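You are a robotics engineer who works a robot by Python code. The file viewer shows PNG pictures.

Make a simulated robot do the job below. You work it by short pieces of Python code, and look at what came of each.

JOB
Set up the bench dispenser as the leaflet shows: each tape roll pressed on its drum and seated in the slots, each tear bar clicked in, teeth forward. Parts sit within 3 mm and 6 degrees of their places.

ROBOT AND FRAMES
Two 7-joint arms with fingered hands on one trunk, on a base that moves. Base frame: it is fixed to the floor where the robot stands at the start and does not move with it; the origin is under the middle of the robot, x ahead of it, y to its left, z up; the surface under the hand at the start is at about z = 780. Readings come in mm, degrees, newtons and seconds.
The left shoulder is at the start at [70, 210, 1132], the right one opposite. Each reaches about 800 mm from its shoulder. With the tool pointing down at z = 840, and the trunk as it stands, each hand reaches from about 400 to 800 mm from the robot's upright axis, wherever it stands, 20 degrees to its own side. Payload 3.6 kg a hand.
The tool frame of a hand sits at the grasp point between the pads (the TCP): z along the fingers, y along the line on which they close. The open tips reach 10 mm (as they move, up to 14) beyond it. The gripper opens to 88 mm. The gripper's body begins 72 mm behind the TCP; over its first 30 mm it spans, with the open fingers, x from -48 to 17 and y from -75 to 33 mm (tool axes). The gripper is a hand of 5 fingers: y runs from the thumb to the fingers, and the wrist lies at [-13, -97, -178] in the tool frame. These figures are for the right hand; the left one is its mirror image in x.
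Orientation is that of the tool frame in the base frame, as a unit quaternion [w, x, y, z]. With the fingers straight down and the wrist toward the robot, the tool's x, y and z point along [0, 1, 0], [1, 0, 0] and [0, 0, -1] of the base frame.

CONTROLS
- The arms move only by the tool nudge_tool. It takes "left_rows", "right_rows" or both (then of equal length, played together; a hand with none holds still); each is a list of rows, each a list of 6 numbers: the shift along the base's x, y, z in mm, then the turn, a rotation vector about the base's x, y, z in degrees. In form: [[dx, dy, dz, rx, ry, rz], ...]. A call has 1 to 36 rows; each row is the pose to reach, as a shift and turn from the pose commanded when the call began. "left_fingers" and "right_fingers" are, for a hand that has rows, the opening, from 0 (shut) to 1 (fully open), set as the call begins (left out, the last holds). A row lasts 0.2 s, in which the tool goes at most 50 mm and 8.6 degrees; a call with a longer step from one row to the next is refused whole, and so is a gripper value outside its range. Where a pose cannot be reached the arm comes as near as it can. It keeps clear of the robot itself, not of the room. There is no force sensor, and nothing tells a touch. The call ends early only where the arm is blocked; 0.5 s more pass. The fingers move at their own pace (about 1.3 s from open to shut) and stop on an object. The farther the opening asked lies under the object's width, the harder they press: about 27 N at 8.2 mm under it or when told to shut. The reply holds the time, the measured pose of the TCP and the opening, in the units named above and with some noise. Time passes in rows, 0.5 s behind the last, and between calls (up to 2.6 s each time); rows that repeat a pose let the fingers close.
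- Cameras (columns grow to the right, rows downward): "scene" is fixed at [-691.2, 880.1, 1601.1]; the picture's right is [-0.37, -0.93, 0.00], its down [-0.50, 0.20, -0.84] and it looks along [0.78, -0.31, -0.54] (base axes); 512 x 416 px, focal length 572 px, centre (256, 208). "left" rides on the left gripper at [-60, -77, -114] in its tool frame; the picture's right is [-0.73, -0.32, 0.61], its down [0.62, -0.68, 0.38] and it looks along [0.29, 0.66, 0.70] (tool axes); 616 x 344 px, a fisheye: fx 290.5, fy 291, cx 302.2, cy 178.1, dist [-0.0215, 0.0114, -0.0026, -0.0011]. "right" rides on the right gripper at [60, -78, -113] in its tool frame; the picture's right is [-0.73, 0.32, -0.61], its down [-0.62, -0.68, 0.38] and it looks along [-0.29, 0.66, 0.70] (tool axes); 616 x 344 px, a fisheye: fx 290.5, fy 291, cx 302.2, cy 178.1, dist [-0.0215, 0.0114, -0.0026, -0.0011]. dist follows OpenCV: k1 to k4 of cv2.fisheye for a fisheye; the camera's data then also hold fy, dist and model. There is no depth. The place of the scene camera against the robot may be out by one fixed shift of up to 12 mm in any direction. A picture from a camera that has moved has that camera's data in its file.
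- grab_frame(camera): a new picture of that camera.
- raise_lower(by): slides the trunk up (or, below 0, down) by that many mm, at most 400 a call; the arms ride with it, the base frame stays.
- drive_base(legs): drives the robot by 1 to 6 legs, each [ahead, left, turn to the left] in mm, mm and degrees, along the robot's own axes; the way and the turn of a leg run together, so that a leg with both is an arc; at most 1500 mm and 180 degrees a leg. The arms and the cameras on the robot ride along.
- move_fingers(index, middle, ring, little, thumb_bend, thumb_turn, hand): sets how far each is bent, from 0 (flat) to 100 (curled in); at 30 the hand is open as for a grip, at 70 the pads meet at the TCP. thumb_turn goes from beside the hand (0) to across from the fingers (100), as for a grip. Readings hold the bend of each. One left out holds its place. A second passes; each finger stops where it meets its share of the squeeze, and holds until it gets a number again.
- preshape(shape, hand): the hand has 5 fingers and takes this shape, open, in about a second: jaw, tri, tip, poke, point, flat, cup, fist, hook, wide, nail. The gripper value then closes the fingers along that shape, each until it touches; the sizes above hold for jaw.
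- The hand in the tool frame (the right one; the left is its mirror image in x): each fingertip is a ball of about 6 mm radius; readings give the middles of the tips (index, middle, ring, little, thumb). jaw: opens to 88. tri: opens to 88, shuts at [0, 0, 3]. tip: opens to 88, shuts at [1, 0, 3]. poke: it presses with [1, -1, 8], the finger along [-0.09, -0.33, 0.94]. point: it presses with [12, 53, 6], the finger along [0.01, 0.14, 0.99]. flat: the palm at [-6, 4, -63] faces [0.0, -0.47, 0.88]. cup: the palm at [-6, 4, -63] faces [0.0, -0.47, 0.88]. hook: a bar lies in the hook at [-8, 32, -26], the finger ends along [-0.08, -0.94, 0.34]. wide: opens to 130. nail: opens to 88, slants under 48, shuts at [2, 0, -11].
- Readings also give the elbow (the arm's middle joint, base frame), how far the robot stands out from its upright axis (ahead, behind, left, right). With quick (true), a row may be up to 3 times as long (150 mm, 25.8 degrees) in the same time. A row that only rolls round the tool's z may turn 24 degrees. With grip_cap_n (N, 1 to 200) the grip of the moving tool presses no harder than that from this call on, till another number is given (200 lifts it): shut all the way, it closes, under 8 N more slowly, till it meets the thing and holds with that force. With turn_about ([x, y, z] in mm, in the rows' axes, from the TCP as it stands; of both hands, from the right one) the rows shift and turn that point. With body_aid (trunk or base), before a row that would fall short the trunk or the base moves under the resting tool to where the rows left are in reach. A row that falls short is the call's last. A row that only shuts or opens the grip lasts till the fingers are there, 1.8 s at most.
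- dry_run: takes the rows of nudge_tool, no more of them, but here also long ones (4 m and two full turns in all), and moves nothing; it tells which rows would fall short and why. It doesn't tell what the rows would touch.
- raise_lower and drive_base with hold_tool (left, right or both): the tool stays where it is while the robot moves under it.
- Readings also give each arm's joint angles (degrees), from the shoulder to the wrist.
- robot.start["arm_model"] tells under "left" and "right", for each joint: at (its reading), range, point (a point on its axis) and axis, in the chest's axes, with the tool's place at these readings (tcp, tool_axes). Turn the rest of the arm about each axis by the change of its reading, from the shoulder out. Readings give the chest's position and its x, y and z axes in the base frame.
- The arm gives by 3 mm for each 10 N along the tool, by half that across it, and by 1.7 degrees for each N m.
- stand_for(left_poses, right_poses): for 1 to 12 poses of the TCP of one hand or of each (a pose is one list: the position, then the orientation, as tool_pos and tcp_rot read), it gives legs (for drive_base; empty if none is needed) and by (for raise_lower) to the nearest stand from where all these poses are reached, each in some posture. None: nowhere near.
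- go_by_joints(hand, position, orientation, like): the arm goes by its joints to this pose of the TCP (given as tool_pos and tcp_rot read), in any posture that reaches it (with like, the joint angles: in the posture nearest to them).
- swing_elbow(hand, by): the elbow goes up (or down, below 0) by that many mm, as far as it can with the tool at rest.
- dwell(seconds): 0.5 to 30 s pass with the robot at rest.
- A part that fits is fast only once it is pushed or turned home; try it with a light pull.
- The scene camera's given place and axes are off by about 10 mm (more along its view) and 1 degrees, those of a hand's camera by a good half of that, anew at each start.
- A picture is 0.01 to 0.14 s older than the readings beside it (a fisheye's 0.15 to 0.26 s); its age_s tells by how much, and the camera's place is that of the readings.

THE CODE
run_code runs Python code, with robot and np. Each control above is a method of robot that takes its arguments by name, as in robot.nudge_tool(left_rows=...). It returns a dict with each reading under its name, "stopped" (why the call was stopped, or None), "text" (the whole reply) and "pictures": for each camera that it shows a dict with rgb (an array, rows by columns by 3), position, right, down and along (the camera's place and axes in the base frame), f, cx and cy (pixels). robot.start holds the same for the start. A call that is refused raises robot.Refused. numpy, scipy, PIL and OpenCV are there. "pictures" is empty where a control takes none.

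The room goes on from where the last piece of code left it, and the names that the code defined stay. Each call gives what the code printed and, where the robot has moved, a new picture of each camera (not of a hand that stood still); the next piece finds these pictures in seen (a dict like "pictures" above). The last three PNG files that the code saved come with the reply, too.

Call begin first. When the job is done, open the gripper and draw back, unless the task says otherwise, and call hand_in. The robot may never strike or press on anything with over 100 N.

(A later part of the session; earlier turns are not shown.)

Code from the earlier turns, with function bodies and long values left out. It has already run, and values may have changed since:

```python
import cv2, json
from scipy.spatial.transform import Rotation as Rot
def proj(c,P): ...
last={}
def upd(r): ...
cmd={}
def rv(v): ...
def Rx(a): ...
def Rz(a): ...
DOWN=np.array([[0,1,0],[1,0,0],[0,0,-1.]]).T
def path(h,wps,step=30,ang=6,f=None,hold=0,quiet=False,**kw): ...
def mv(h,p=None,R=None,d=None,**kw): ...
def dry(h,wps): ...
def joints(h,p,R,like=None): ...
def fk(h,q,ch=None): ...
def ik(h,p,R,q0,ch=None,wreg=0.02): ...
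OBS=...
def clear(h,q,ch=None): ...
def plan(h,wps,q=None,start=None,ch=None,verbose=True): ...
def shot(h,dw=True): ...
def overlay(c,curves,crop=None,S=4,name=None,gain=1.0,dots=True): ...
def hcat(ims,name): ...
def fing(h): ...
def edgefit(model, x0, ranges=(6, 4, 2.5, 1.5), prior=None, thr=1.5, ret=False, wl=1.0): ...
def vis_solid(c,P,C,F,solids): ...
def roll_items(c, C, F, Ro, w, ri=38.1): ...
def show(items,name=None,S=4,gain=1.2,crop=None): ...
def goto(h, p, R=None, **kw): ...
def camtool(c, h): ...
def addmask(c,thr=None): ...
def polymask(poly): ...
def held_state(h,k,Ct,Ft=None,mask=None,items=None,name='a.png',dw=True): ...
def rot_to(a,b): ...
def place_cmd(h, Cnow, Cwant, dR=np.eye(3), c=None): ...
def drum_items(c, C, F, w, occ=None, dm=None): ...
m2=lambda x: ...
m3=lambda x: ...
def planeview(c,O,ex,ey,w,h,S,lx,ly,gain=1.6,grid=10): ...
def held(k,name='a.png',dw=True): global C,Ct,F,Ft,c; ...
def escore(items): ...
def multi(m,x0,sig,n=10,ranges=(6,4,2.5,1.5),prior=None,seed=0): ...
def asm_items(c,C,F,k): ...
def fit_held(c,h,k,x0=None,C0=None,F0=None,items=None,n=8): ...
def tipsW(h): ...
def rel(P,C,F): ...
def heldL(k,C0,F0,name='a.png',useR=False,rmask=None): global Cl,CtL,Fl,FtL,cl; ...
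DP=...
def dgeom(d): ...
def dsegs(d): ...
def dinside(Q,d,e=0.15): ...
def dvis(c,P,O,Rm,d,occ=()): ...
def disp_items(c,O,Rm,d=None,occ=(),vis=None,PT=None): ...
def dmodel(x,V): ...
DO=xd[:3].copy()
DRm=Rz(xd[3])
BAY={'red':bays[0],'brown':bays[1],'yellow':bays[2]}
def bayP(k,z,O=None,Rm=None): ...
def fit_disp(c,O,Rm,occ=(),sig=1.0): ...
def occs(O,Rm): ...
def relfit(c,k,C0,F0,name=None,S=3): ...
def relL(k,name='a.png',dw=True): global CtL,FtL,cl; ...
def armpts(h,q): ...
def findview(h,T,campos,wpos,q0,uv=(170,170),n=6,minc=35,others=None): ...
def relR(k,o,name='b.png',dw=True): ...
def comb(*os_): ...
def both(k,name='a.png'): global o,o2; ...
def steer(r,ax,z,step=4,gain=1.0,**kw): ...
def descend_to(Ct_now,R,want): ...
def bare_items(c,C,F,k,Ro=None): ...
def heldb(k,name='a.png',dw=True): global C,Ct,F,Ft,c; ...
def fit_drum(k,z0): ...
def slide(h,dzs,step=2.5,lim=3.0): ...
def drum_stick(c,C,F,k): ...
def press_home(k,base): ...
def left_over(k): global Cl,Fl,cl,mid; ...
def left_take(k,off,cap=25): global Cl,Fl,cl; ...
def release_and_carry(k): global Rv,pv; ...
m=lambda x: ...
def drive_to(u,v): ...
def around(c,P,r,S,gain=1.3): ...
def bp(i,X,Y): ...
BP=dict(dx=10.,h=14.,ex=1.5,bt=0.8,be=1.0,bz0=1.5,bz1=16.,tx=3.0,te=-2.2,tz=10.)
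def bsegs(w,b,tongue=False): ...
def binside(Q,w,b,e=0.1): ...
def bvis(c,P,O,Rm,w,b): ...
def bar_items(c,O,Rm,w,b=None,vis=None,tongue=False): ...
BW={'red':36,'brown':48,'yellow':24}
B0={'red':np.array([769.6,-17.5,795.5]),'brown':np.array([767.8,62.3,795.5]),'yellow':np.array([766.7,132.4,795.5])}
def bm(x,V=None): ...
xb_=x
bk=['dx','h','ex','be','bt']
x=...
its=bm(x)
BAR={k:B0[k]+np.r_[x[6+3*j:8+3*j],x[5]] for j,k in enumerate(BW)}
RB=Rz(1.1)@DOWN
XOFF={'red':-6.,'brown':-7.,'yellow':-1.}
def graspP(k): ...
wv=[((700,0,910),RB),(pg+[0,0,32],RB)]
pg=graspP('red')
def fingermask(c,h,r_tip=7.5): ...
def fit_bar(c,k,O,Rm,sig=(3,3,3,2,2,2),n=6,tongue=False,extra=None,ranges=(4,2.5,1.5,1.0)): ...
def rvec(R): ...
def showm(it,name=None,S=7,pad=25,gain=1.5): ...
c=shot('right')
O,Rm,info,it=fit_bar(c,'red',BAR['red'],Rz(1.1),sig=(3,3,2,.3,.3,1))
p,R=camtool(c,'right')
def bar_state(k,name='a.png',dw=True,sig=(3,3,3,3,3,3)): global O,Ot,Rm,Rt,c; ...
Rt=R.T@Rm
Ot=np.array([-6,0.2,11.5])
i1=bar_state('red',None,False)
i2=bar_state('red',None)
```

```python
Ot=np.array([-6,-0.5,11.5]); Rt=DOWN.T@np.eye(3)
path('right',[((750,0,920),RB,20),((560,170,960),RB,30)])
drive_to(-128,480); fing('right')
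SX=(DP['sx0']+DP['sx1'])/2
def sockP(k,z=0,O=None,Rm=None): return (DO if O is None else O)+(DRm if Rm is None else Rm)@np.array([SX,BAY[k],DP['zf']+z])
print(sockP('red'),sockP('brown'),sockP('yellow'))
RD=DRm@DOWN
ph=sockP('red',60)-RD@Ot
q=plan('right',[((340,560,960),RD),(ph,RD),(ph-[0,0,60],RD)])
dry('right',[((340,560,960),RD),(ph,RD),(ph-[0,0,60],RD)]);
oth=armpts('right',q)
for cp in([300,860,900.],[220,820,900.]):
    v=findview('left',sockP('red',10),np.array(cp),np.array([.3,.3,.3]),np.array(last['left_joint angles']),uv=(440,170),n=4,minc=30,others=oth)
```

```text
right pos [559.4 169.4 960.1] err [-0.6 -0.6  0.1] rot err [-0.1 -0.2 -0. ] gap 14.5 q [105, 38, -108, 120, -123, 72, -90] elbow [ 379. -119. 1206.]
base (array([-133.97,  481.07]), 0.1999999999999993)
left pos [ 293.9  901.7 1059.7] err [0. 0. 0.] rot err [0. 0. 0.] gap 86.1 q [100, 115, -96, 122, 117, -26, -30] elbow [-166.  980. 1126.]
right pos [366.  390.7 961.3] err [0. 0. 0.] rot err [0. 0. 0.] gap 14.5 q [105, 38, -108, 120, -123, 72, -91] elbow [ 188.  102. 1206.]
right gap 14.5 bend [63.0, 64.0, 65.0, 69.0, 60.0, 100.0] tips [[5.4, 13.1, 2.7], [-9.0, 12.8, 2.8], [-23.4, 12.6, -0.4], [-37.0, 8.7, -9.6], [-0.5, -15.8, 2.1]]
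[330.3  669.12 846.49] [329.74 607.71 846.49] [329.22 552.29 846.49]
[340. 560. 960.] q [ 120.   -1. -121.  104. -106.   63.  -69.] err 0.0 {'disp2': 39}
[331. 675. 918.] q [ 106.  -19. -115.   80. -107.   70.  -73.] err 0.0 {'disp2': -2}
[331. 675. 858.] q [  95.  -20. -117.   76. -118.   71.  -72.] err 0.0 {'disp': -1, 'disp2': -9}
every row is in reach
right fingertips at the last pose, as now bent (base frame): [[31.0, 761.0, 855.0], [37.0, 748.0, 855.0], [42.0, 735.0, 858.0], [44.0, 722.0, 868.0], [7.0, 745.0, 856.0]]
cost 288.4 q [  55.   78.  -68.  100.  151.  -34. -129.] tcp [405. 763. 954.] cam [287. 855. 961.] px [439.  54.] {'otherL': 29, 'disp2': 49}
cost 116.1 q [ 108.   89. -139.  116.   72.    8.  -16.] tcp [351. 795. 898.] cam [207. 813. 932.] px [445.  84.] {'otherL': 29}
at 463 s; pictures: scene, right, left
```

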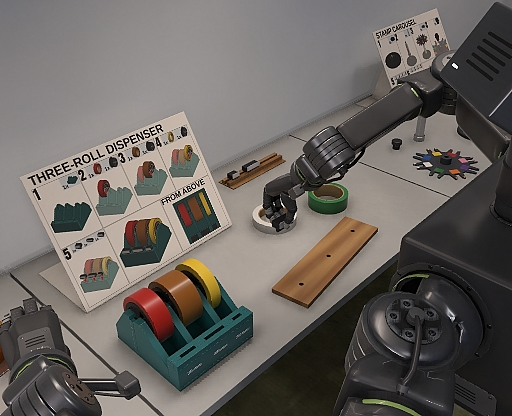

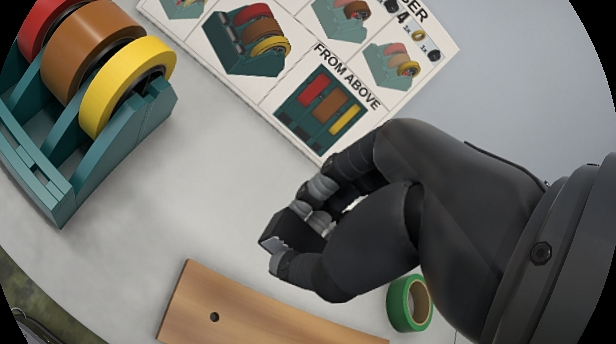

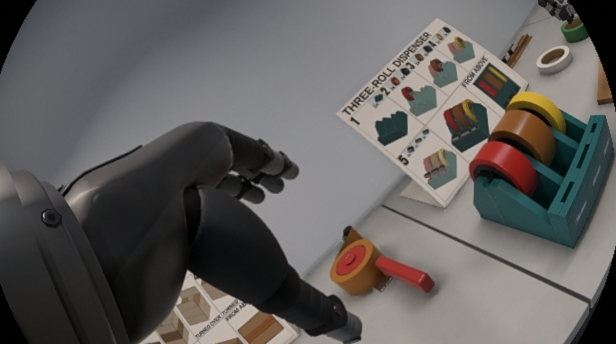

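```python
drive_to(-134,575)
OBS['otherL']=([440,790,780],[850,1000,885]); OBS['otherL2']=([450,1000,780],[850,1500,1050])
q=plan('right',[((340,560,960),RD),(ph,RD),(ph-[0,0,60],RD)]); oth=armpts('right',q)
cand=[]
for q0 in(np.array(last['left_joint angles']),np.array([70,70,-90,100,90,-40,-30.]),np.array([50,60,-60,90,140,-50,-120.])):
    cand.append(findview('left',sockP('red',10),np.array([315,870,885.]),np.array([.3,.2,.3]),q0,uv=(440,170),n=4,minc=30,others=oth))
```

```text
base (array([-133.02,  571.41]), -0.3000000000000007)
left pos [ 296.4  991.6 1060.9] err [0. 0. 0.] rot err [0. 0. 0.] gap 86.1 q [100, 115, -96, 122, 117, -26, -30] elbow [-165. 1074. 1128.]
right pos [366.  480.3 959.9] err [0. 0. 0.] rot err [0. 0. 0.] gap 14.5 q [105, 38, -108, 120, -123, 72, -91] elbow [ 188.  193. 1206.]
[340. 560. 960.] q [ 121.   16. -123.  118. -114.   63.  -71.] err 0.0 {'disp2': 38}
[331. 675. 918.] q [ 113.   -6. -121.  100. -111.   65.  -65.] err 0.0 {'disp2': -2}
[331. 675. 858.] q [ 103.   -7. -123.   97. -120.   66.  -62.] err 0.0 {'disp': -1, 'disp2': -9}
cost 69.0 q [  90.   61. -128.   92.   37.   49.    9.] tcp [394. 765. 908.] cam [289. 869. 892.] px [443. 112.] {'otherL': 30, 'disp2': 36}
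cost 187.4 q [ 26.  60. -52.  87. 155. -43. -42.] tcp [331. 769. 834.] cam [268. 871. 923.] px [406. 180.] {'table': 28, 'disp': 33, 'otherL': 28, 'disp2': 51}
cost 22.6 q [  34.   53.  -46.   80.  157.  -56. -112.] tcp [401. 763. 894.] cam [300. 874. 893.] px [456. 144.] {'otherL': 29, 'disp2': 35, 'otherL2': 55}
at 465 s; pictures: scene, right, left
```

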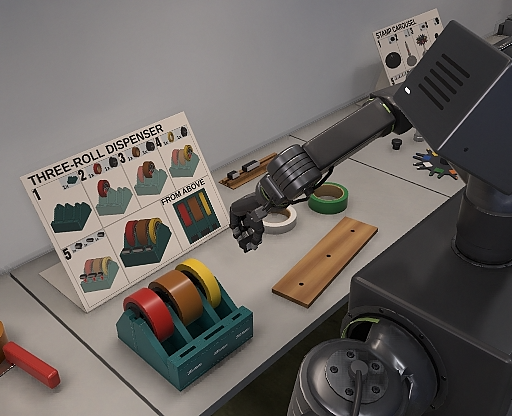

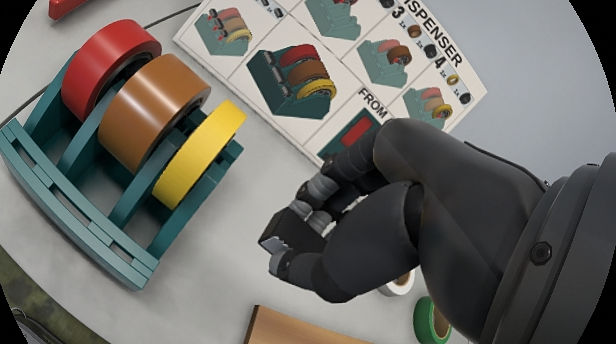

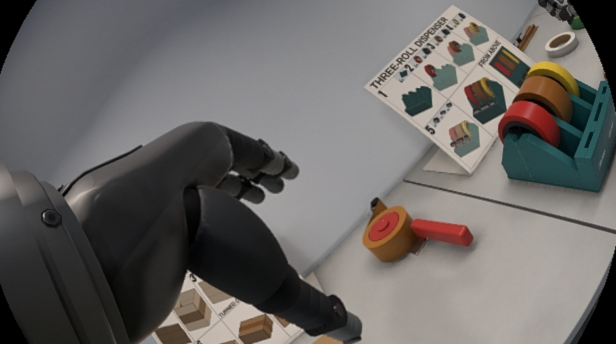

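```python
pS,RS,qS=cand[2]
print(RS)
wl_=[((380,850,1010),Rot.from_rotvec(Rot.from_matrix(RS@cmd['left'][1].T).as_rotvec()*0.6).as_matrix()@cmd['left'][1]),(pS+[0,10,60],RS),(pS,RS)]
plan('left',wl_); dry('left',wl_);
```

```text
[[ 0.94  0.05  0.35]
 [ 0.3  -0.62 -0.72]
 [ 0.18  0.78 -0.6 ]]
[ 380.  850. 1010.] q [  6.  66.  -3. 106. 135. -38. -71.] err 0.0 {}
[401. 773. 954.] q [ 24.  43. -15.  86. 130. -64. -88.] err 0.0 {'otherL': 40}
[401. 763. 894.] q [ 22.  40. -18.  80. 131. -65. -97.] err 0.0 {'otherL': 29, 'disp2': 35}
left hand would fall short: row 1, 2, 3 (row 1: joint 3, 5 at its end (1 is at the shoulder); short by 42.0 mm and 8.0 degrees; another posture of the arm reaches the last pose; with body_aid the robot looks for a place from which the rows are in reach)
left fingertips at the last pose, as now bent (base frame): [[61.0, 830.0, 930.0], [72.0, 839.0, 932.0], [80.0, 849.0, 937.0], [80.0, 869.0, 946.0], [33.0, 889.0, 853.0]]
at 465 s; pictures: scene
```

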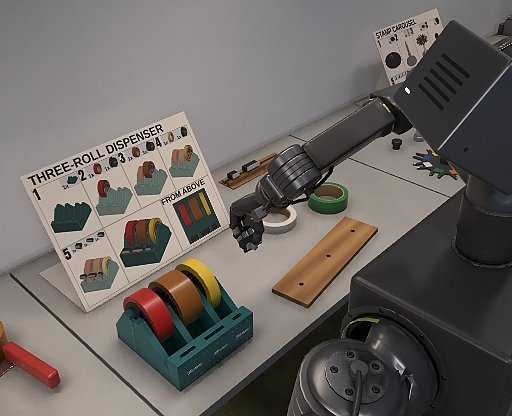

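```python
pH=pS+np.array([-10,50,140]); qH,e1,e2=ik('left',pH,RS,np.array([55,65,-60,95,145,-55,-90.])); print(qH,e1,e2)
q0=np.array(last['left_joint angles'])
for t in np.linspace(0,1,7):
    qq=q0+(q-q*1+qH-q0)*t; p_,R_,J=fk('left',qq); print(p_.round(0),J[3].round(0),{k:int(v) for k,v in clear('left',qq).items() if v<100})
plan('left',[(pS,RS)],q=qH,start=(pH,RS));
```

```text
[ 29.01  54.18 -15.02  89.91 138.75 -64.17 -81.48] 0.0022062727974393086 0.0017246107711768471
[ 293.  991. 1061.] [-164. 1073. 1127.] {}
[ 324.  968. 1071.] [-114. 1087. 1154.] {'otherL2': 91}
[ 353.  928. 1075.] [ -59. 1091. 1159.] {}
[ 375.  881. 1072.] [  -8. 1086. 1141.] {}
[ 387.  840. 1065.] [  31. 1073. 1105.] {}
[ 392.  815. 1054.] [  52. 1053. 1056.] {'otherL2': 75}
[ 391.  813. 1034.] [  52. 1027. 1000.] {'otherL2': 50}
[401. 763. 894.] q [ 22.  40. -18.  80. 131. -65. -97.] err 0.0 {'otherL': 29, 'disp2': 35}
at 465 s; pictures: none, as the robot has not moved
```

```python
joints('left',pH,RS,like=qH)
r=dry('left',[(pS,RS)])
if 'every row' in r['text']:
    mv('left',pS,RS,step=20,f=0.3)
    path('right',[((335,580,950),RD),(sockP('red',60)-RD@Ot+[-5,0,0],RD),(sockP('red',40)-RD@Ot,RD,10)],step=25)
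    cl=shot('left'); c=shot('right',False)
    around(cl,sockP('red',25),(75,75),8,1.6).save('a.png')
```

```text
left pos [ 389.3  813.  1033.8] err [-1.5 -0.4 -0.2] rot err [-0.1  0.1 -0.1] gap 86.1 q [43, 68, -43, 91, 162, -56, -97] elbow [  47. 1057. 1063.]
every row is in reach
left fingertips at the last pose, as now bent (base frame): [[61.0, 829.0, 931.0], [72.0, 838.0, 933.0], [81.0, 848.0, 938.0], [80.0, 867.0, 948.0], [33.0, 888.0, 854.0]]
left pos [400.2 762.9 894.3] err [-0.6 -0.4  0.3] rot err [-0.2  0.   0. ] gap 27.3 q [24, 46, -28, 81, 141, -60, -102] elbow [ 52. 994. 957.]
right pos [331.5 676.5 899.5] err [0.6 1.3 1.5] rot err [ 0.4  0.1 -0.1] gap 13.6 q [102, -2, -114, 101, -120, 74, -67] elbow [ 237.  398. 1202.]
at 473 s; pictures: scene, right, left, a.png
```

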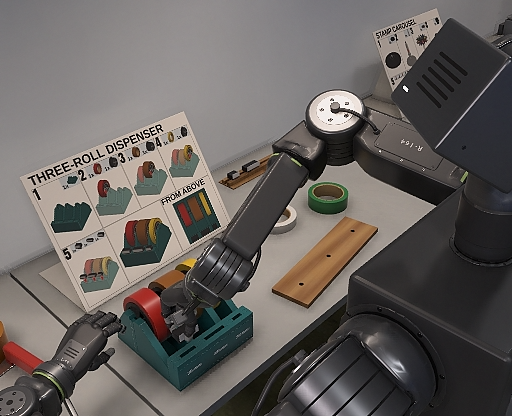

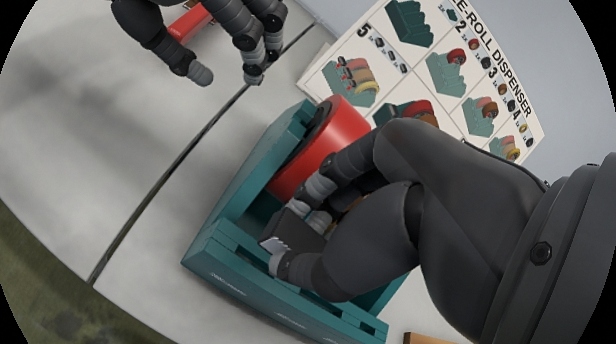

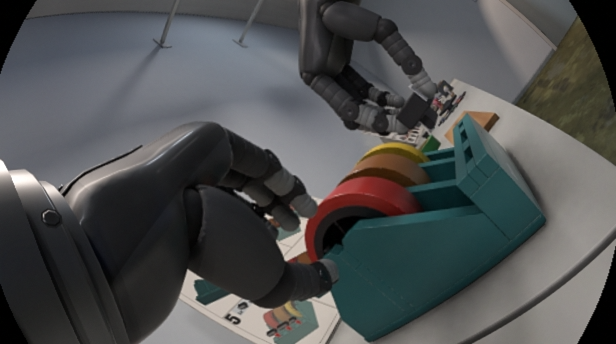

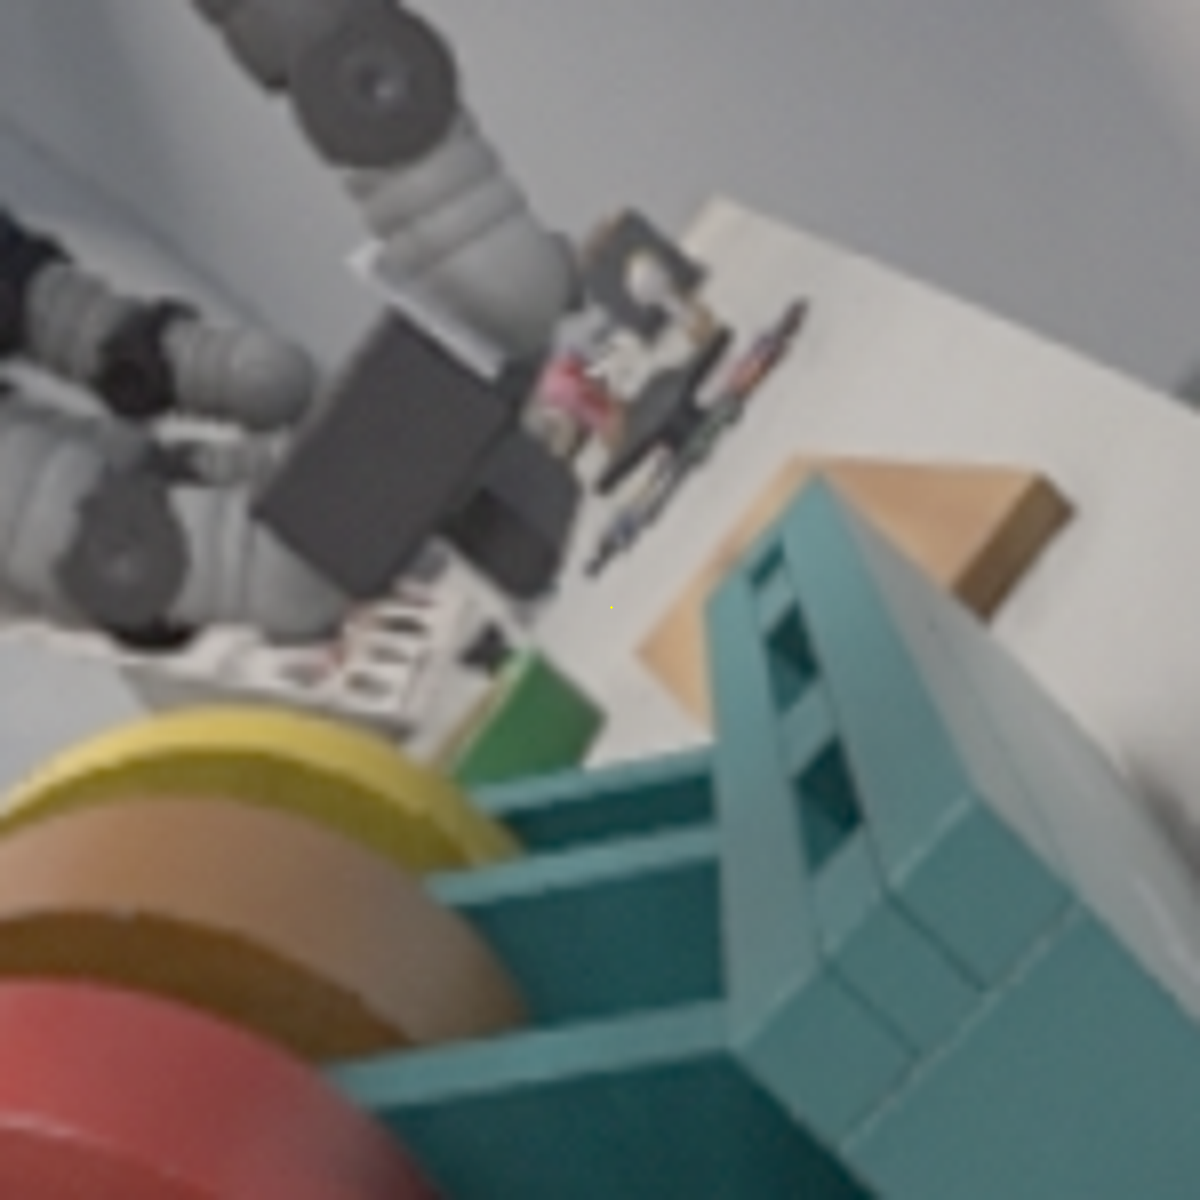

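```python
def rollitems_disp(c,O,Rm):
    return []
def cam_to_disp(c,occ=()):
    # camera data moved so that the dispenser stands at DO, DRm
    O_,R_,info,it=fit_disp(c,DO,DRm,occ=list(occ)+occs(DO,DRm)); O_,R_,info,it=fit_disp(c,O_,R_,occ=list(occ)+occs(O_,R_))
    A=DRm@R_.T; o=dict(c); o['position']=DO+A@(c['position']-O_)
    for k in('right','down','along'): o[k]=A@c[k]
    print('   disp shift',(O_-DO).round(1),rvec(R_@DRm.T).round(2),info)
    return o,it,(A,O_)
cl['mask']=fingermask(cl,'left'); c['mask']=fingermask(c,'right')
cl2,itl,_=cam_to_disp(cl); c2,itr,_=cam_to_disp(c)
hcat([show(itl,S=3,gain=1.4),show(itr,S=2.6,gain=1.4)],'b.png')
S0=sockP('red')
hcat([planeview(cl2,(360,S0[1]+19.5,910),(-1,0,0),(0,0,-1),55,75,13,0,2,1.8,5),planeview(cl2,(360,S0[1]+16,910),(-1,0,0),(0,0,-1),55,75,13,0,2,1.8,0)],'a.png'); print(cl2['position'])
```

```text
disp shift [-0.6  1.6  0.2] [-0.06 -0.17  0.04] (246, 0.24)
   disp shift [-0.5  0.7 -1. ] [-0.02  0.44  0.01] (187, 0.23)
[300.77 872.19 893.58]
at 473 s; pictures: b.png, a.png
```

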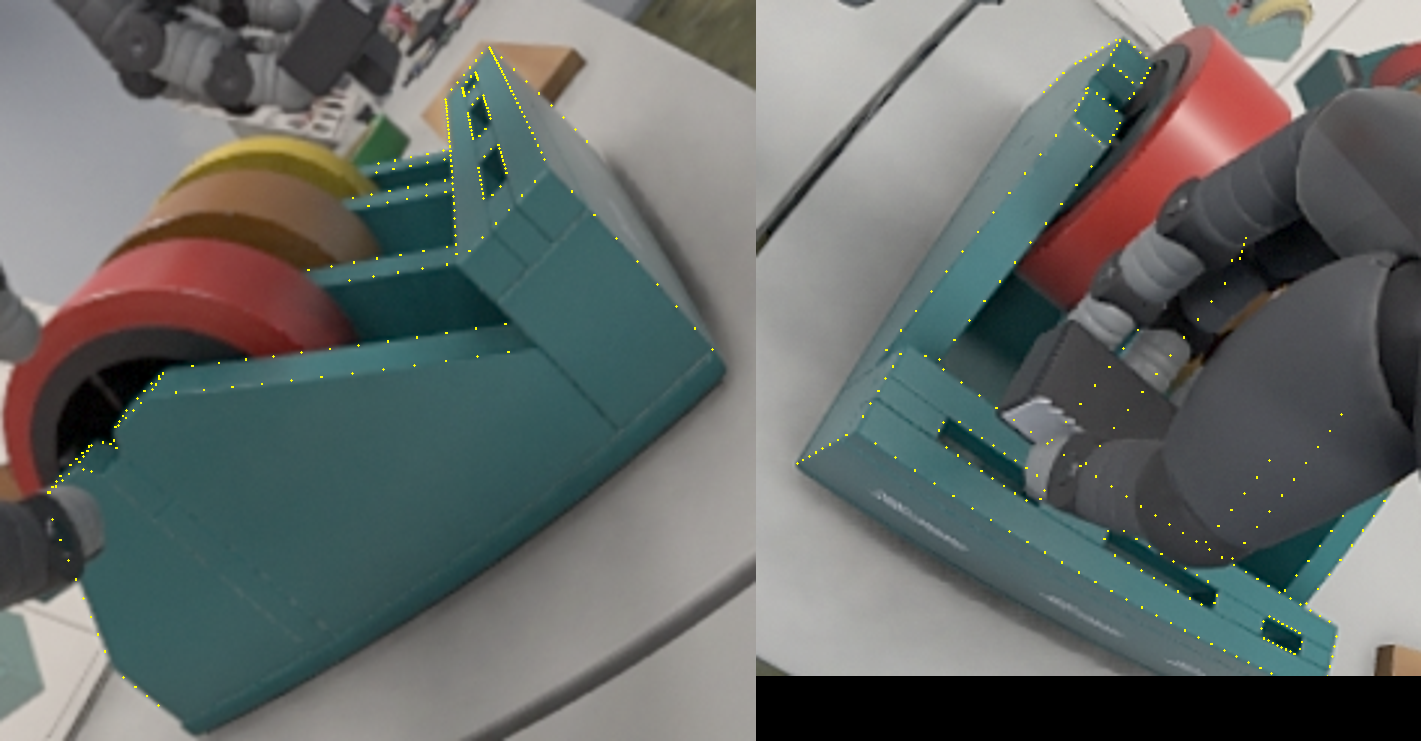

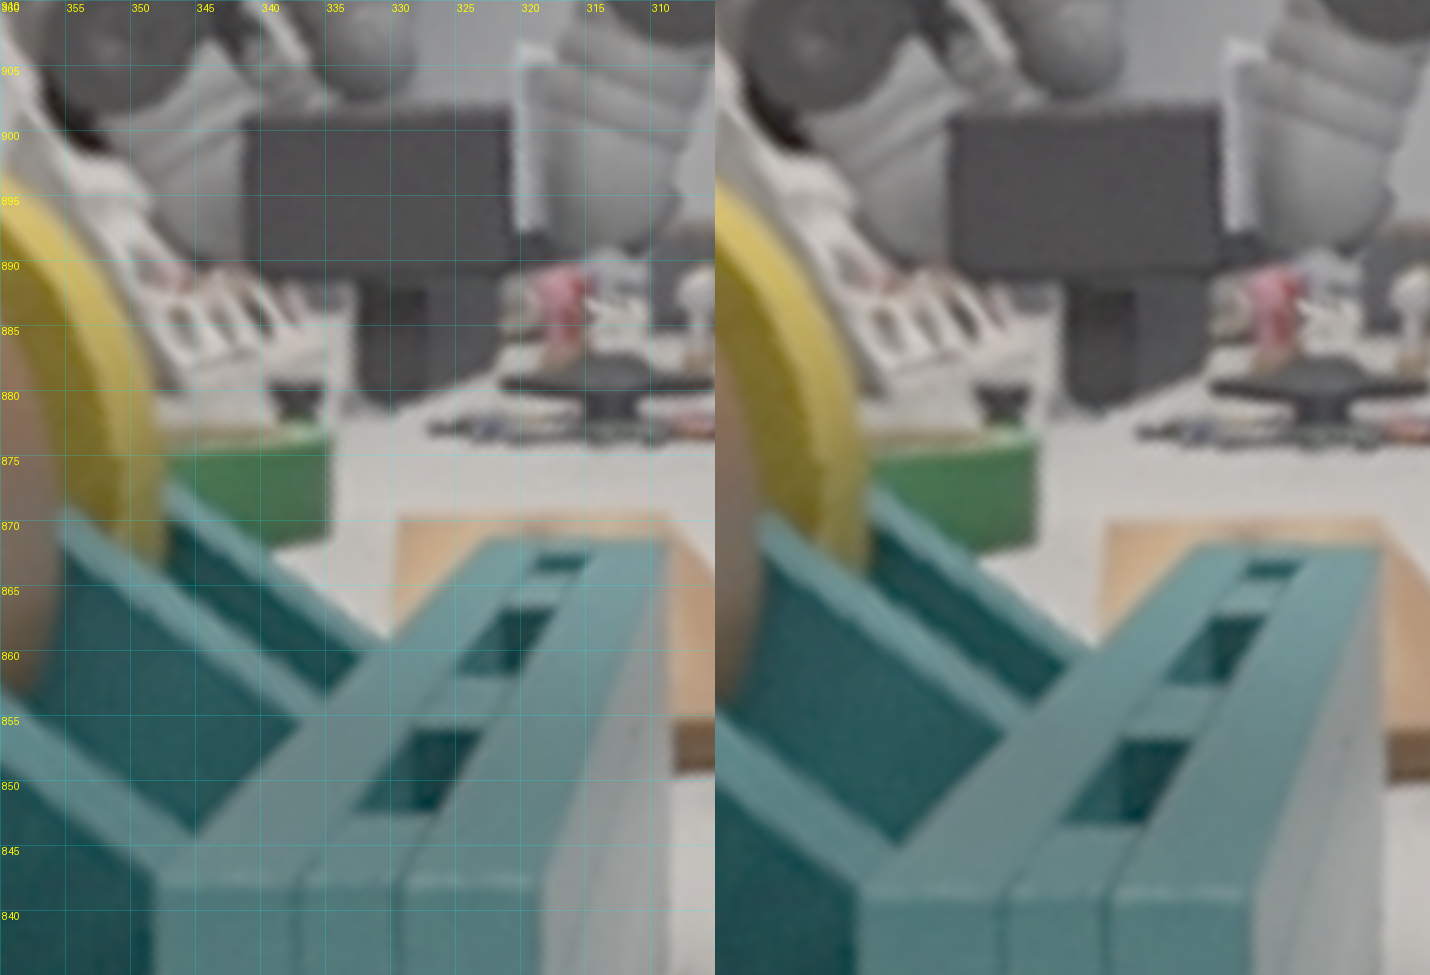

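```python
BP.update(dx=10.25,h=12.3,bt=0.7,bz0=2.2,bz1=16.5,tx=3.0,tz=9.5,te=-2.0)
def thumbmask(c,h='right'):
    m=np.zeros((344,616),np.uint8)
    cv2.fillPoly(m,[np.array([(266,262),(272,250),(290,247),(300,251),(321,250),(322,238),(345,208),(380,186),(420,180),(616,140),(616,344),(300,344),(266,285)])],1); return m
def fit_bar2(cs,k,O,Rm,n=8,ranges=(3,2,1.3,1.0),extra=True):
    w=BW[k]; PT=[];V=[]
    for cc,tg in cs:
        P0_,T0_=bsegs(w,BP,tg); Pw=O+P0_@Rm.T
        v=bvis(cc,Pw,O,Rm,w,BP)&dvis(cc,Pw,DO,DRm,DP)
        if tg: v&=~((P0_[:,2]<-BP['tz']+0.01))&~((P0_[:,1]<w/2-3)&(P0_[:,2]>=0))   # side view: the near end and the tongue's upright edges
        PT.append((P0_,T0_)); V.append(v)
    def m(x):
        R_=rv(x[3:])@Rm; return [(cc,O+x[:3]+P@R_.T,T@R_.T,v) for (cc,tg),(P,T),v in zip(cs,PT,V)]
    x,info=multi(m,np.zeros(6),np.array([1,1,1,1,1,1.]),n=n,ranges=ranges,prior=lambda x:x/np.array([4,4,4,3,3,3.])*0.5)
    return O+x[:3],rv(x[3:])@Rm,info,m(x)
def bar2(k,name='a.png',dw=True):
    global cl,c,cl2,c2,O,Rm,Ot,Rt,brel,brot
    cl=shot('left',dw); c=shot('right',False); cl['mask']=fingermask(cl,'left'); c['mask']=fingermask(c,'right')
    p,R=camtool(c,'right'); Og=p+R@Ot
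    occ=[(Og+[0,0,6],Rx(90),15,-BW[k]/2-3,BW[k]/2+3)]+[(sockP(j,6),Rx(90),14,-BW[j]/2-3,BW[j]/2+3) for j in barsin]
    cl2,itl,_=cam_to_disp(cl,occ); c2,itr,_=cam_to_disp(c,occ); c2['mask']=thumbmask(c2)
    p,R=camtool(c2,'right')
    O,Rm,info,it=fit_bar2([(cl2,True),(c2,False)],k,p+R@Ot,R@Rt); Ot=R.T@(O-p); Rt=R.T@Rm
    brel=DRm.T@(O-sockP(k)); brot=rvec(DRm.T@Rm)
    print('bar rel socket',brel.round(2),'rot',brot.round(2),'tip',DRm.T@(O-Rm[:,2]*10-sockP(k)),info,'in tool',Ot.round(2),rvec(DOWN@Rt).round(1))
    h=(BW[k]+DP['sl'])/2; S=sockP(k); sq=np.vstack([np.linspace(S+DRm@a,S+DRm@b,9) for a,b in(((-3.5,-h,0),(-3.5,h,0)),((3.5,-h,0),(3.5,h,0)),((-3.5,h,0),(3.5,h,0)))])
    if name: hcat([showm([it[0],(cl2,sq,sq,np.ones(len(sq),bool))],S=8,pad=14,gain=1.7),showm([it[1],(c2,sq,sq,np.ones(len(sq),bool))],S=7,pad=14,gain=1.7)],name)
barsin=[]
Ot=np.array([-6,-0.5,11.]); Rt=DOWN.T@np.eye(3)
bar2('red',dw=False)
```

```text
disp shift [-0.6  1.7  0.2] [-0.05 -0.16  0.05] (245, 0.25)
   disp shift [-0.5  0.7 -0.9] [-0.05  0.36  0.02] (185, 0.23)
bar rel socket [-0.55  0.48 42.15] rot [ 2.2   3.28 -3.15] tip [-1.11  0.88 32.17] (76, 0.25, 265) in tool [-5.47 -1.58 10.21] [ 1.9  3.4 -2.9]
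at 473 s; pictures: a.png
```

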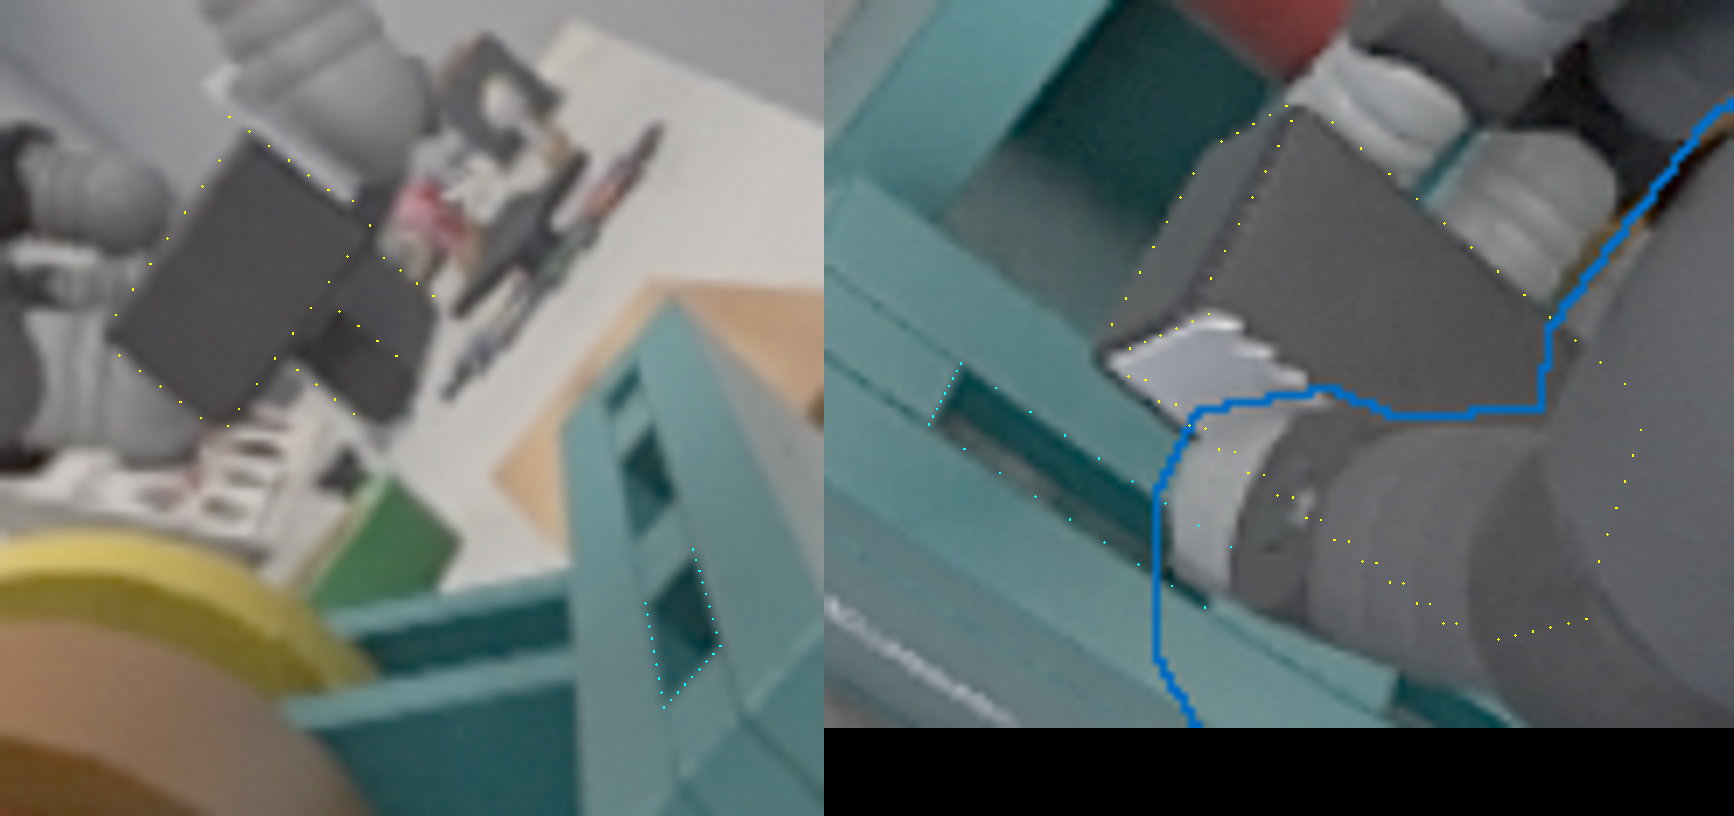

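```python
def bsteer(k,z,gain=1.0,rg=(1,1,1),step=3,extra=(0,0,0),**kw):
    dR=DRm@rv(-brot*np.array(rg))@DRm.T; tip=O-Rm[:,2]*8; tr=DRm.T@(tip-sockP(k))
    p,R=camtool(c2,'right'); want=tip+DRm@(np.array([-tr[0]*gain,-tr[1]*gain,0])+extra)
    pn=want-dR@(tip-p); p1=cmd['right'][0]+(pn-p); R1_=dR@cmd['right'][1]
    return path('right',[(p1,R1_),(p1+[0,0,z-brel[2]],R1_)],step=step,ang=2,**kw)
bsteer('red',16.5,rg=(0.6,0.85,1.05),step=5)
bar2('red')
def sideview(k,name='b.png'):
    S0=sockP(k); planeview(cl2,(355,S0[1]+BW[k]/2-2,880),(-1,0,0),(0,0,-1),45,42,22,0,2,1.8,5).save(name)
sideview('red')
```

```text
right pos [330.9 676.3 873.3] err [0.3 1.4 1. ] rot err [0.  0.2 0. ] gap 13.3 q [97, -2, -115, 101, -128, 75, -68] elbow [ 240.  398. 1175.]
   disp shift [-0.5  1.6  0.1] [ 0.02 -0.09 -0.01] (167, 0.24)
   disp shift [-0.6  1.8 -1.3] [0.15 0.24 0.04] (150, 0.24)
bar rel socket [-0.55  0.27 16.72] rot [-3.11 -0.53 -1.27] tip [-0.46 -0.27  6.73] (79, 0.24, 256) in tool [-5.01 -2.18  9.61] [-1.8  2.4 -4.5]
at 475 s; pictures: scene, right, a.png, b.png
```

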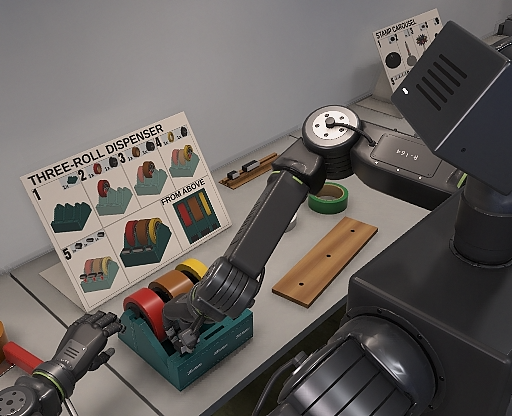

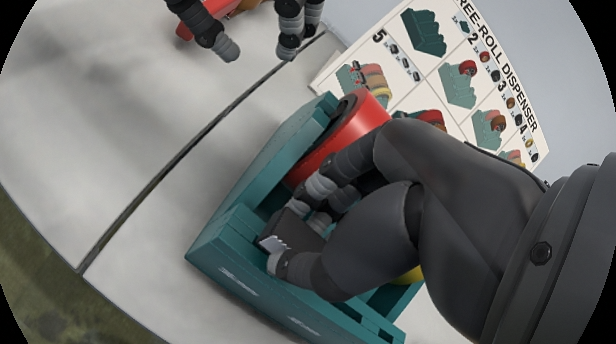

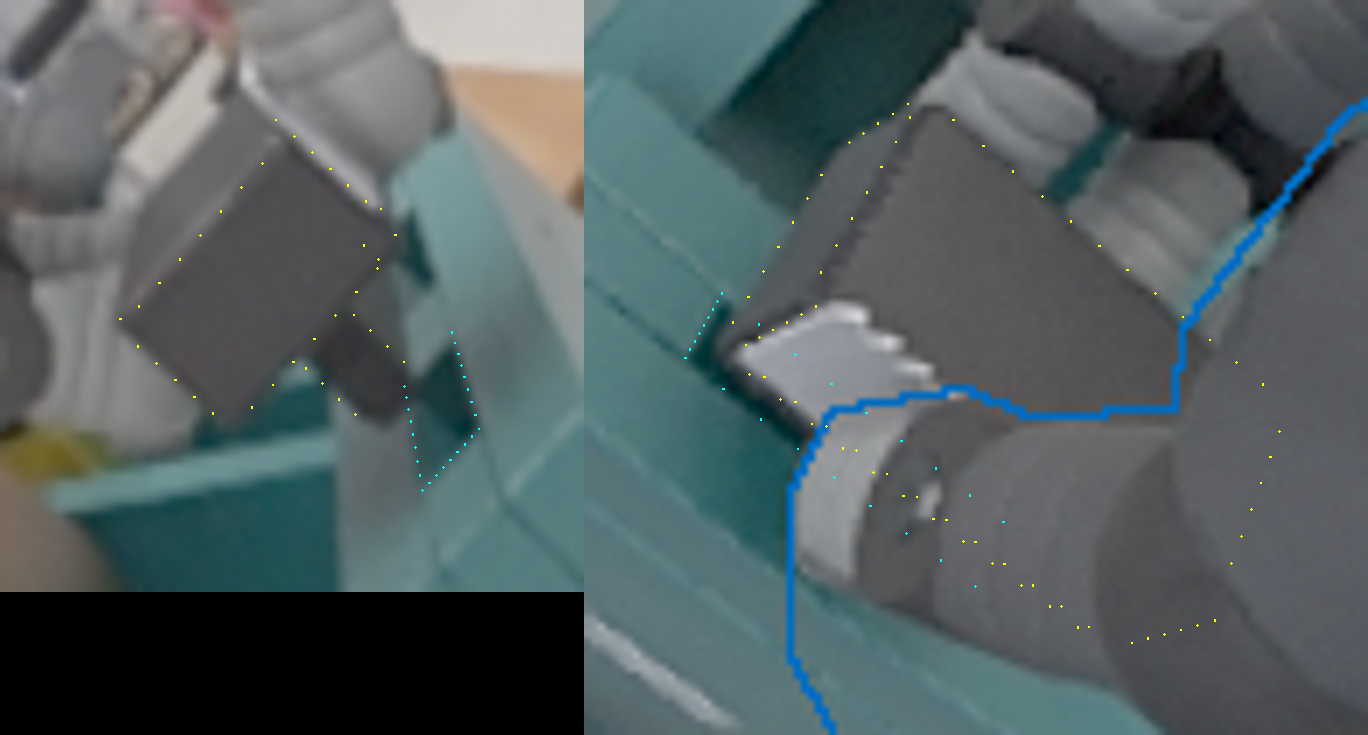

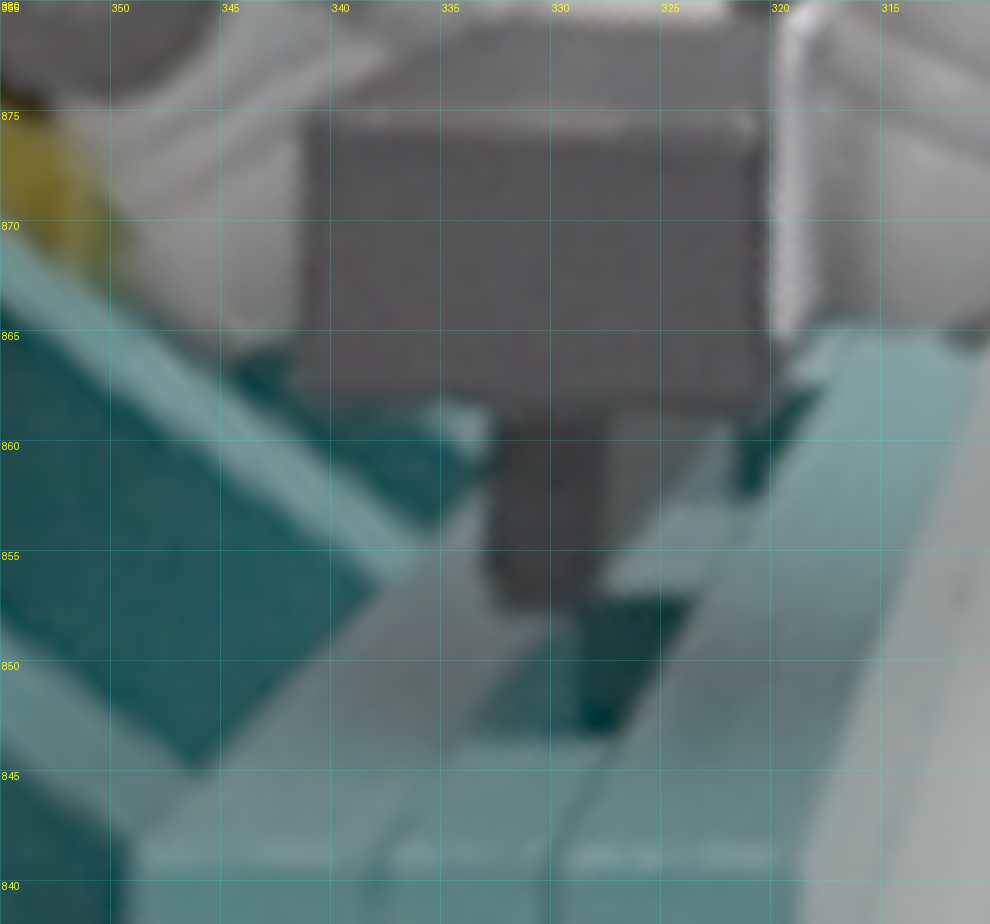

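```python
brot=np.array([-2.3,-1.0,-1.7])
bsteer('red',12.7,step=3)
bar2('red'); sideview('red')
```

```text
right pos [330.8 674.7 869.1] err [-0.5  0.4  0.6] rot err [-0.3  0.  -0. ] gap 13.6 q [99, -1, -118, 102, -128, 70, -67] elbow [ 237.  394. 1184.]
   disp shift [-0.6  1.7  0.1] [-0.01 -0.06 -0.01] (158, 0.25)
   disp shift [0.4 1.3 0.4] [0.06 0.3  0.03] (151, 0.24)
bar rel socket [ 0.31 -0.71 13.06] rot [-1.39  0.58 -3.47] tip [ 0.2  -0.95  3.07] (78, 0.23, 252) in tool [-5.77 -2.44  9.07] [-2.2  2.8 -8.3]
at 477 s; pictures: scene, right, a.png, b.png
```

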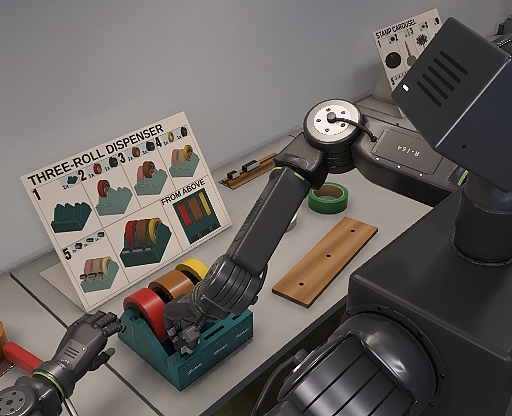

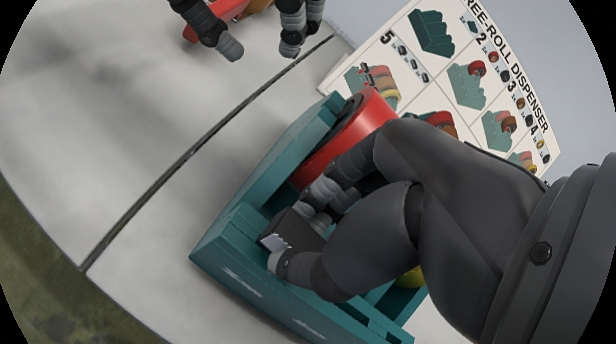

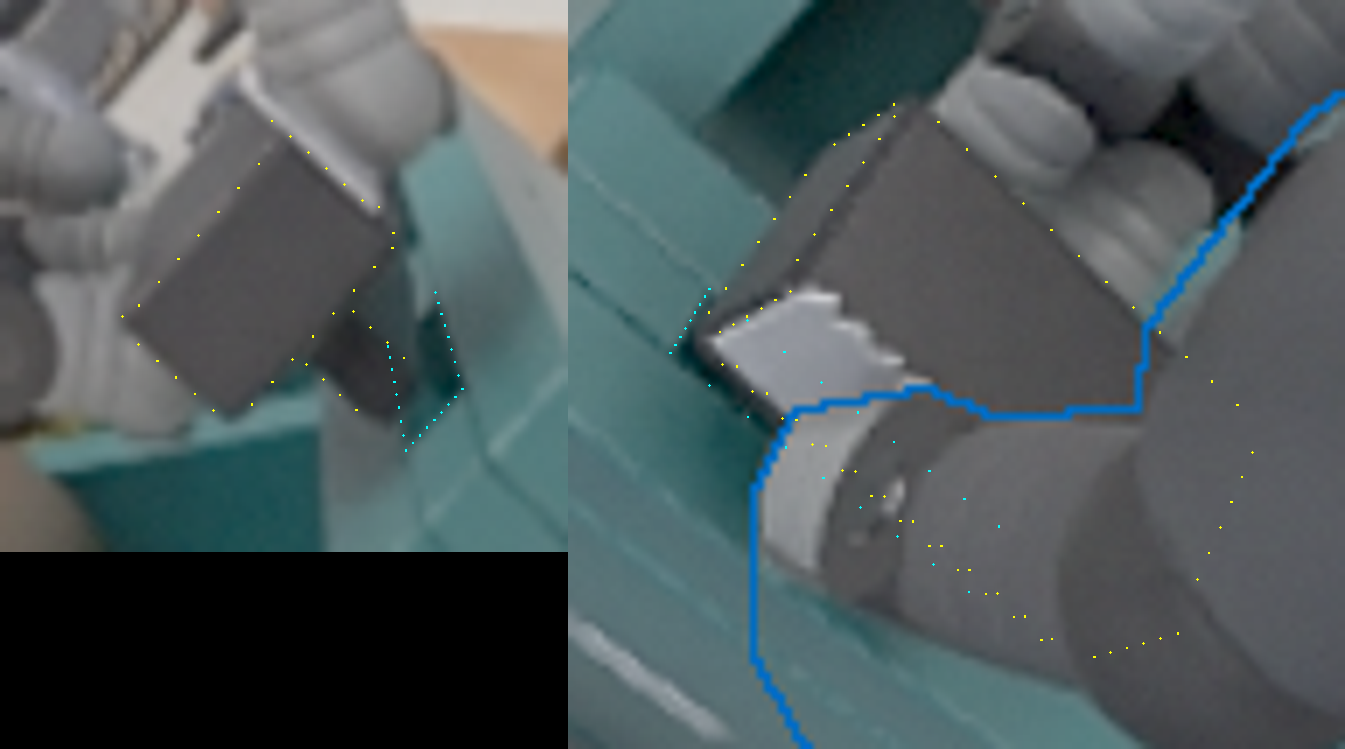

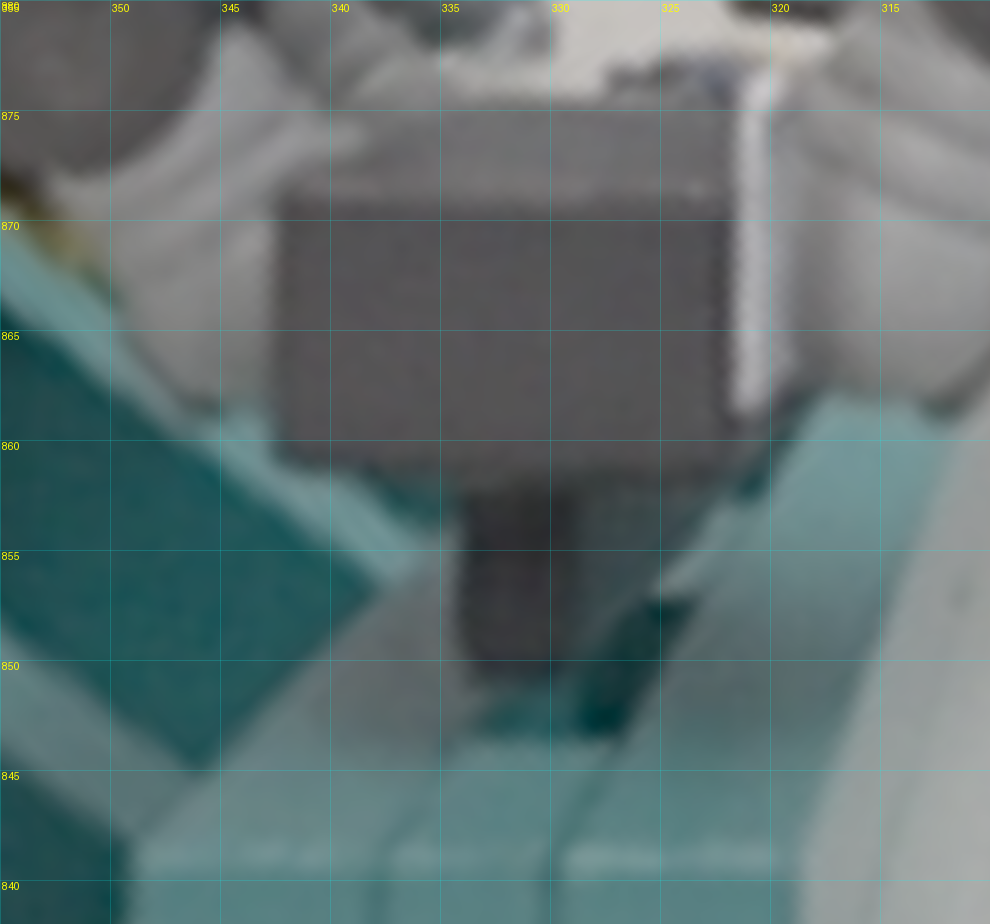

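```python
fing('right')
upd(robot.dwell(seconds=1.5)); fing('right')
bar2('red',dw=False); sideview('red')
```

```text
right gap 14.2 bend [63.0, 64.0, 67.0, 69.0, 60.0, 100.0] tips [[1.9, 12.3, 2.7], [-10.0, 11.9, 2.9], [-22.4, 10.9, 0.3], [-37.0, 8.7, -9.6], [0.9, -15.8, 1.9]]
right gap 12.7 bend [64.0, 64.0, 66.0, 69.0, 60.0, 100.0] tips [[5.3, 12.6, 2.8], [-10.0, 11.9, 2.9], [-23.4, 11.3, -0.4], [-37.0, 8.7, -9.6], [0.2, -16.7, 1.4]]
   disp shift [-0.6  1.6  0.1] [ 0.05 -0.07  0.03] (163, 0.25)
   disp shift [0.3 1.3 0.3] [0.08 0.35 0.03] (149, 0.24)
bar rel socket [ 0.3  -0.58 12.7 ] rot [-1.32 -0.32  1.25] tip [ 0.36 -0.8   2.71] (78, 0.22, 247) in tool [-5.61 -2.5   9.45] [-2.1  2.  -3.6]
at 479 s; pictures: scene, a.png, b.png
```

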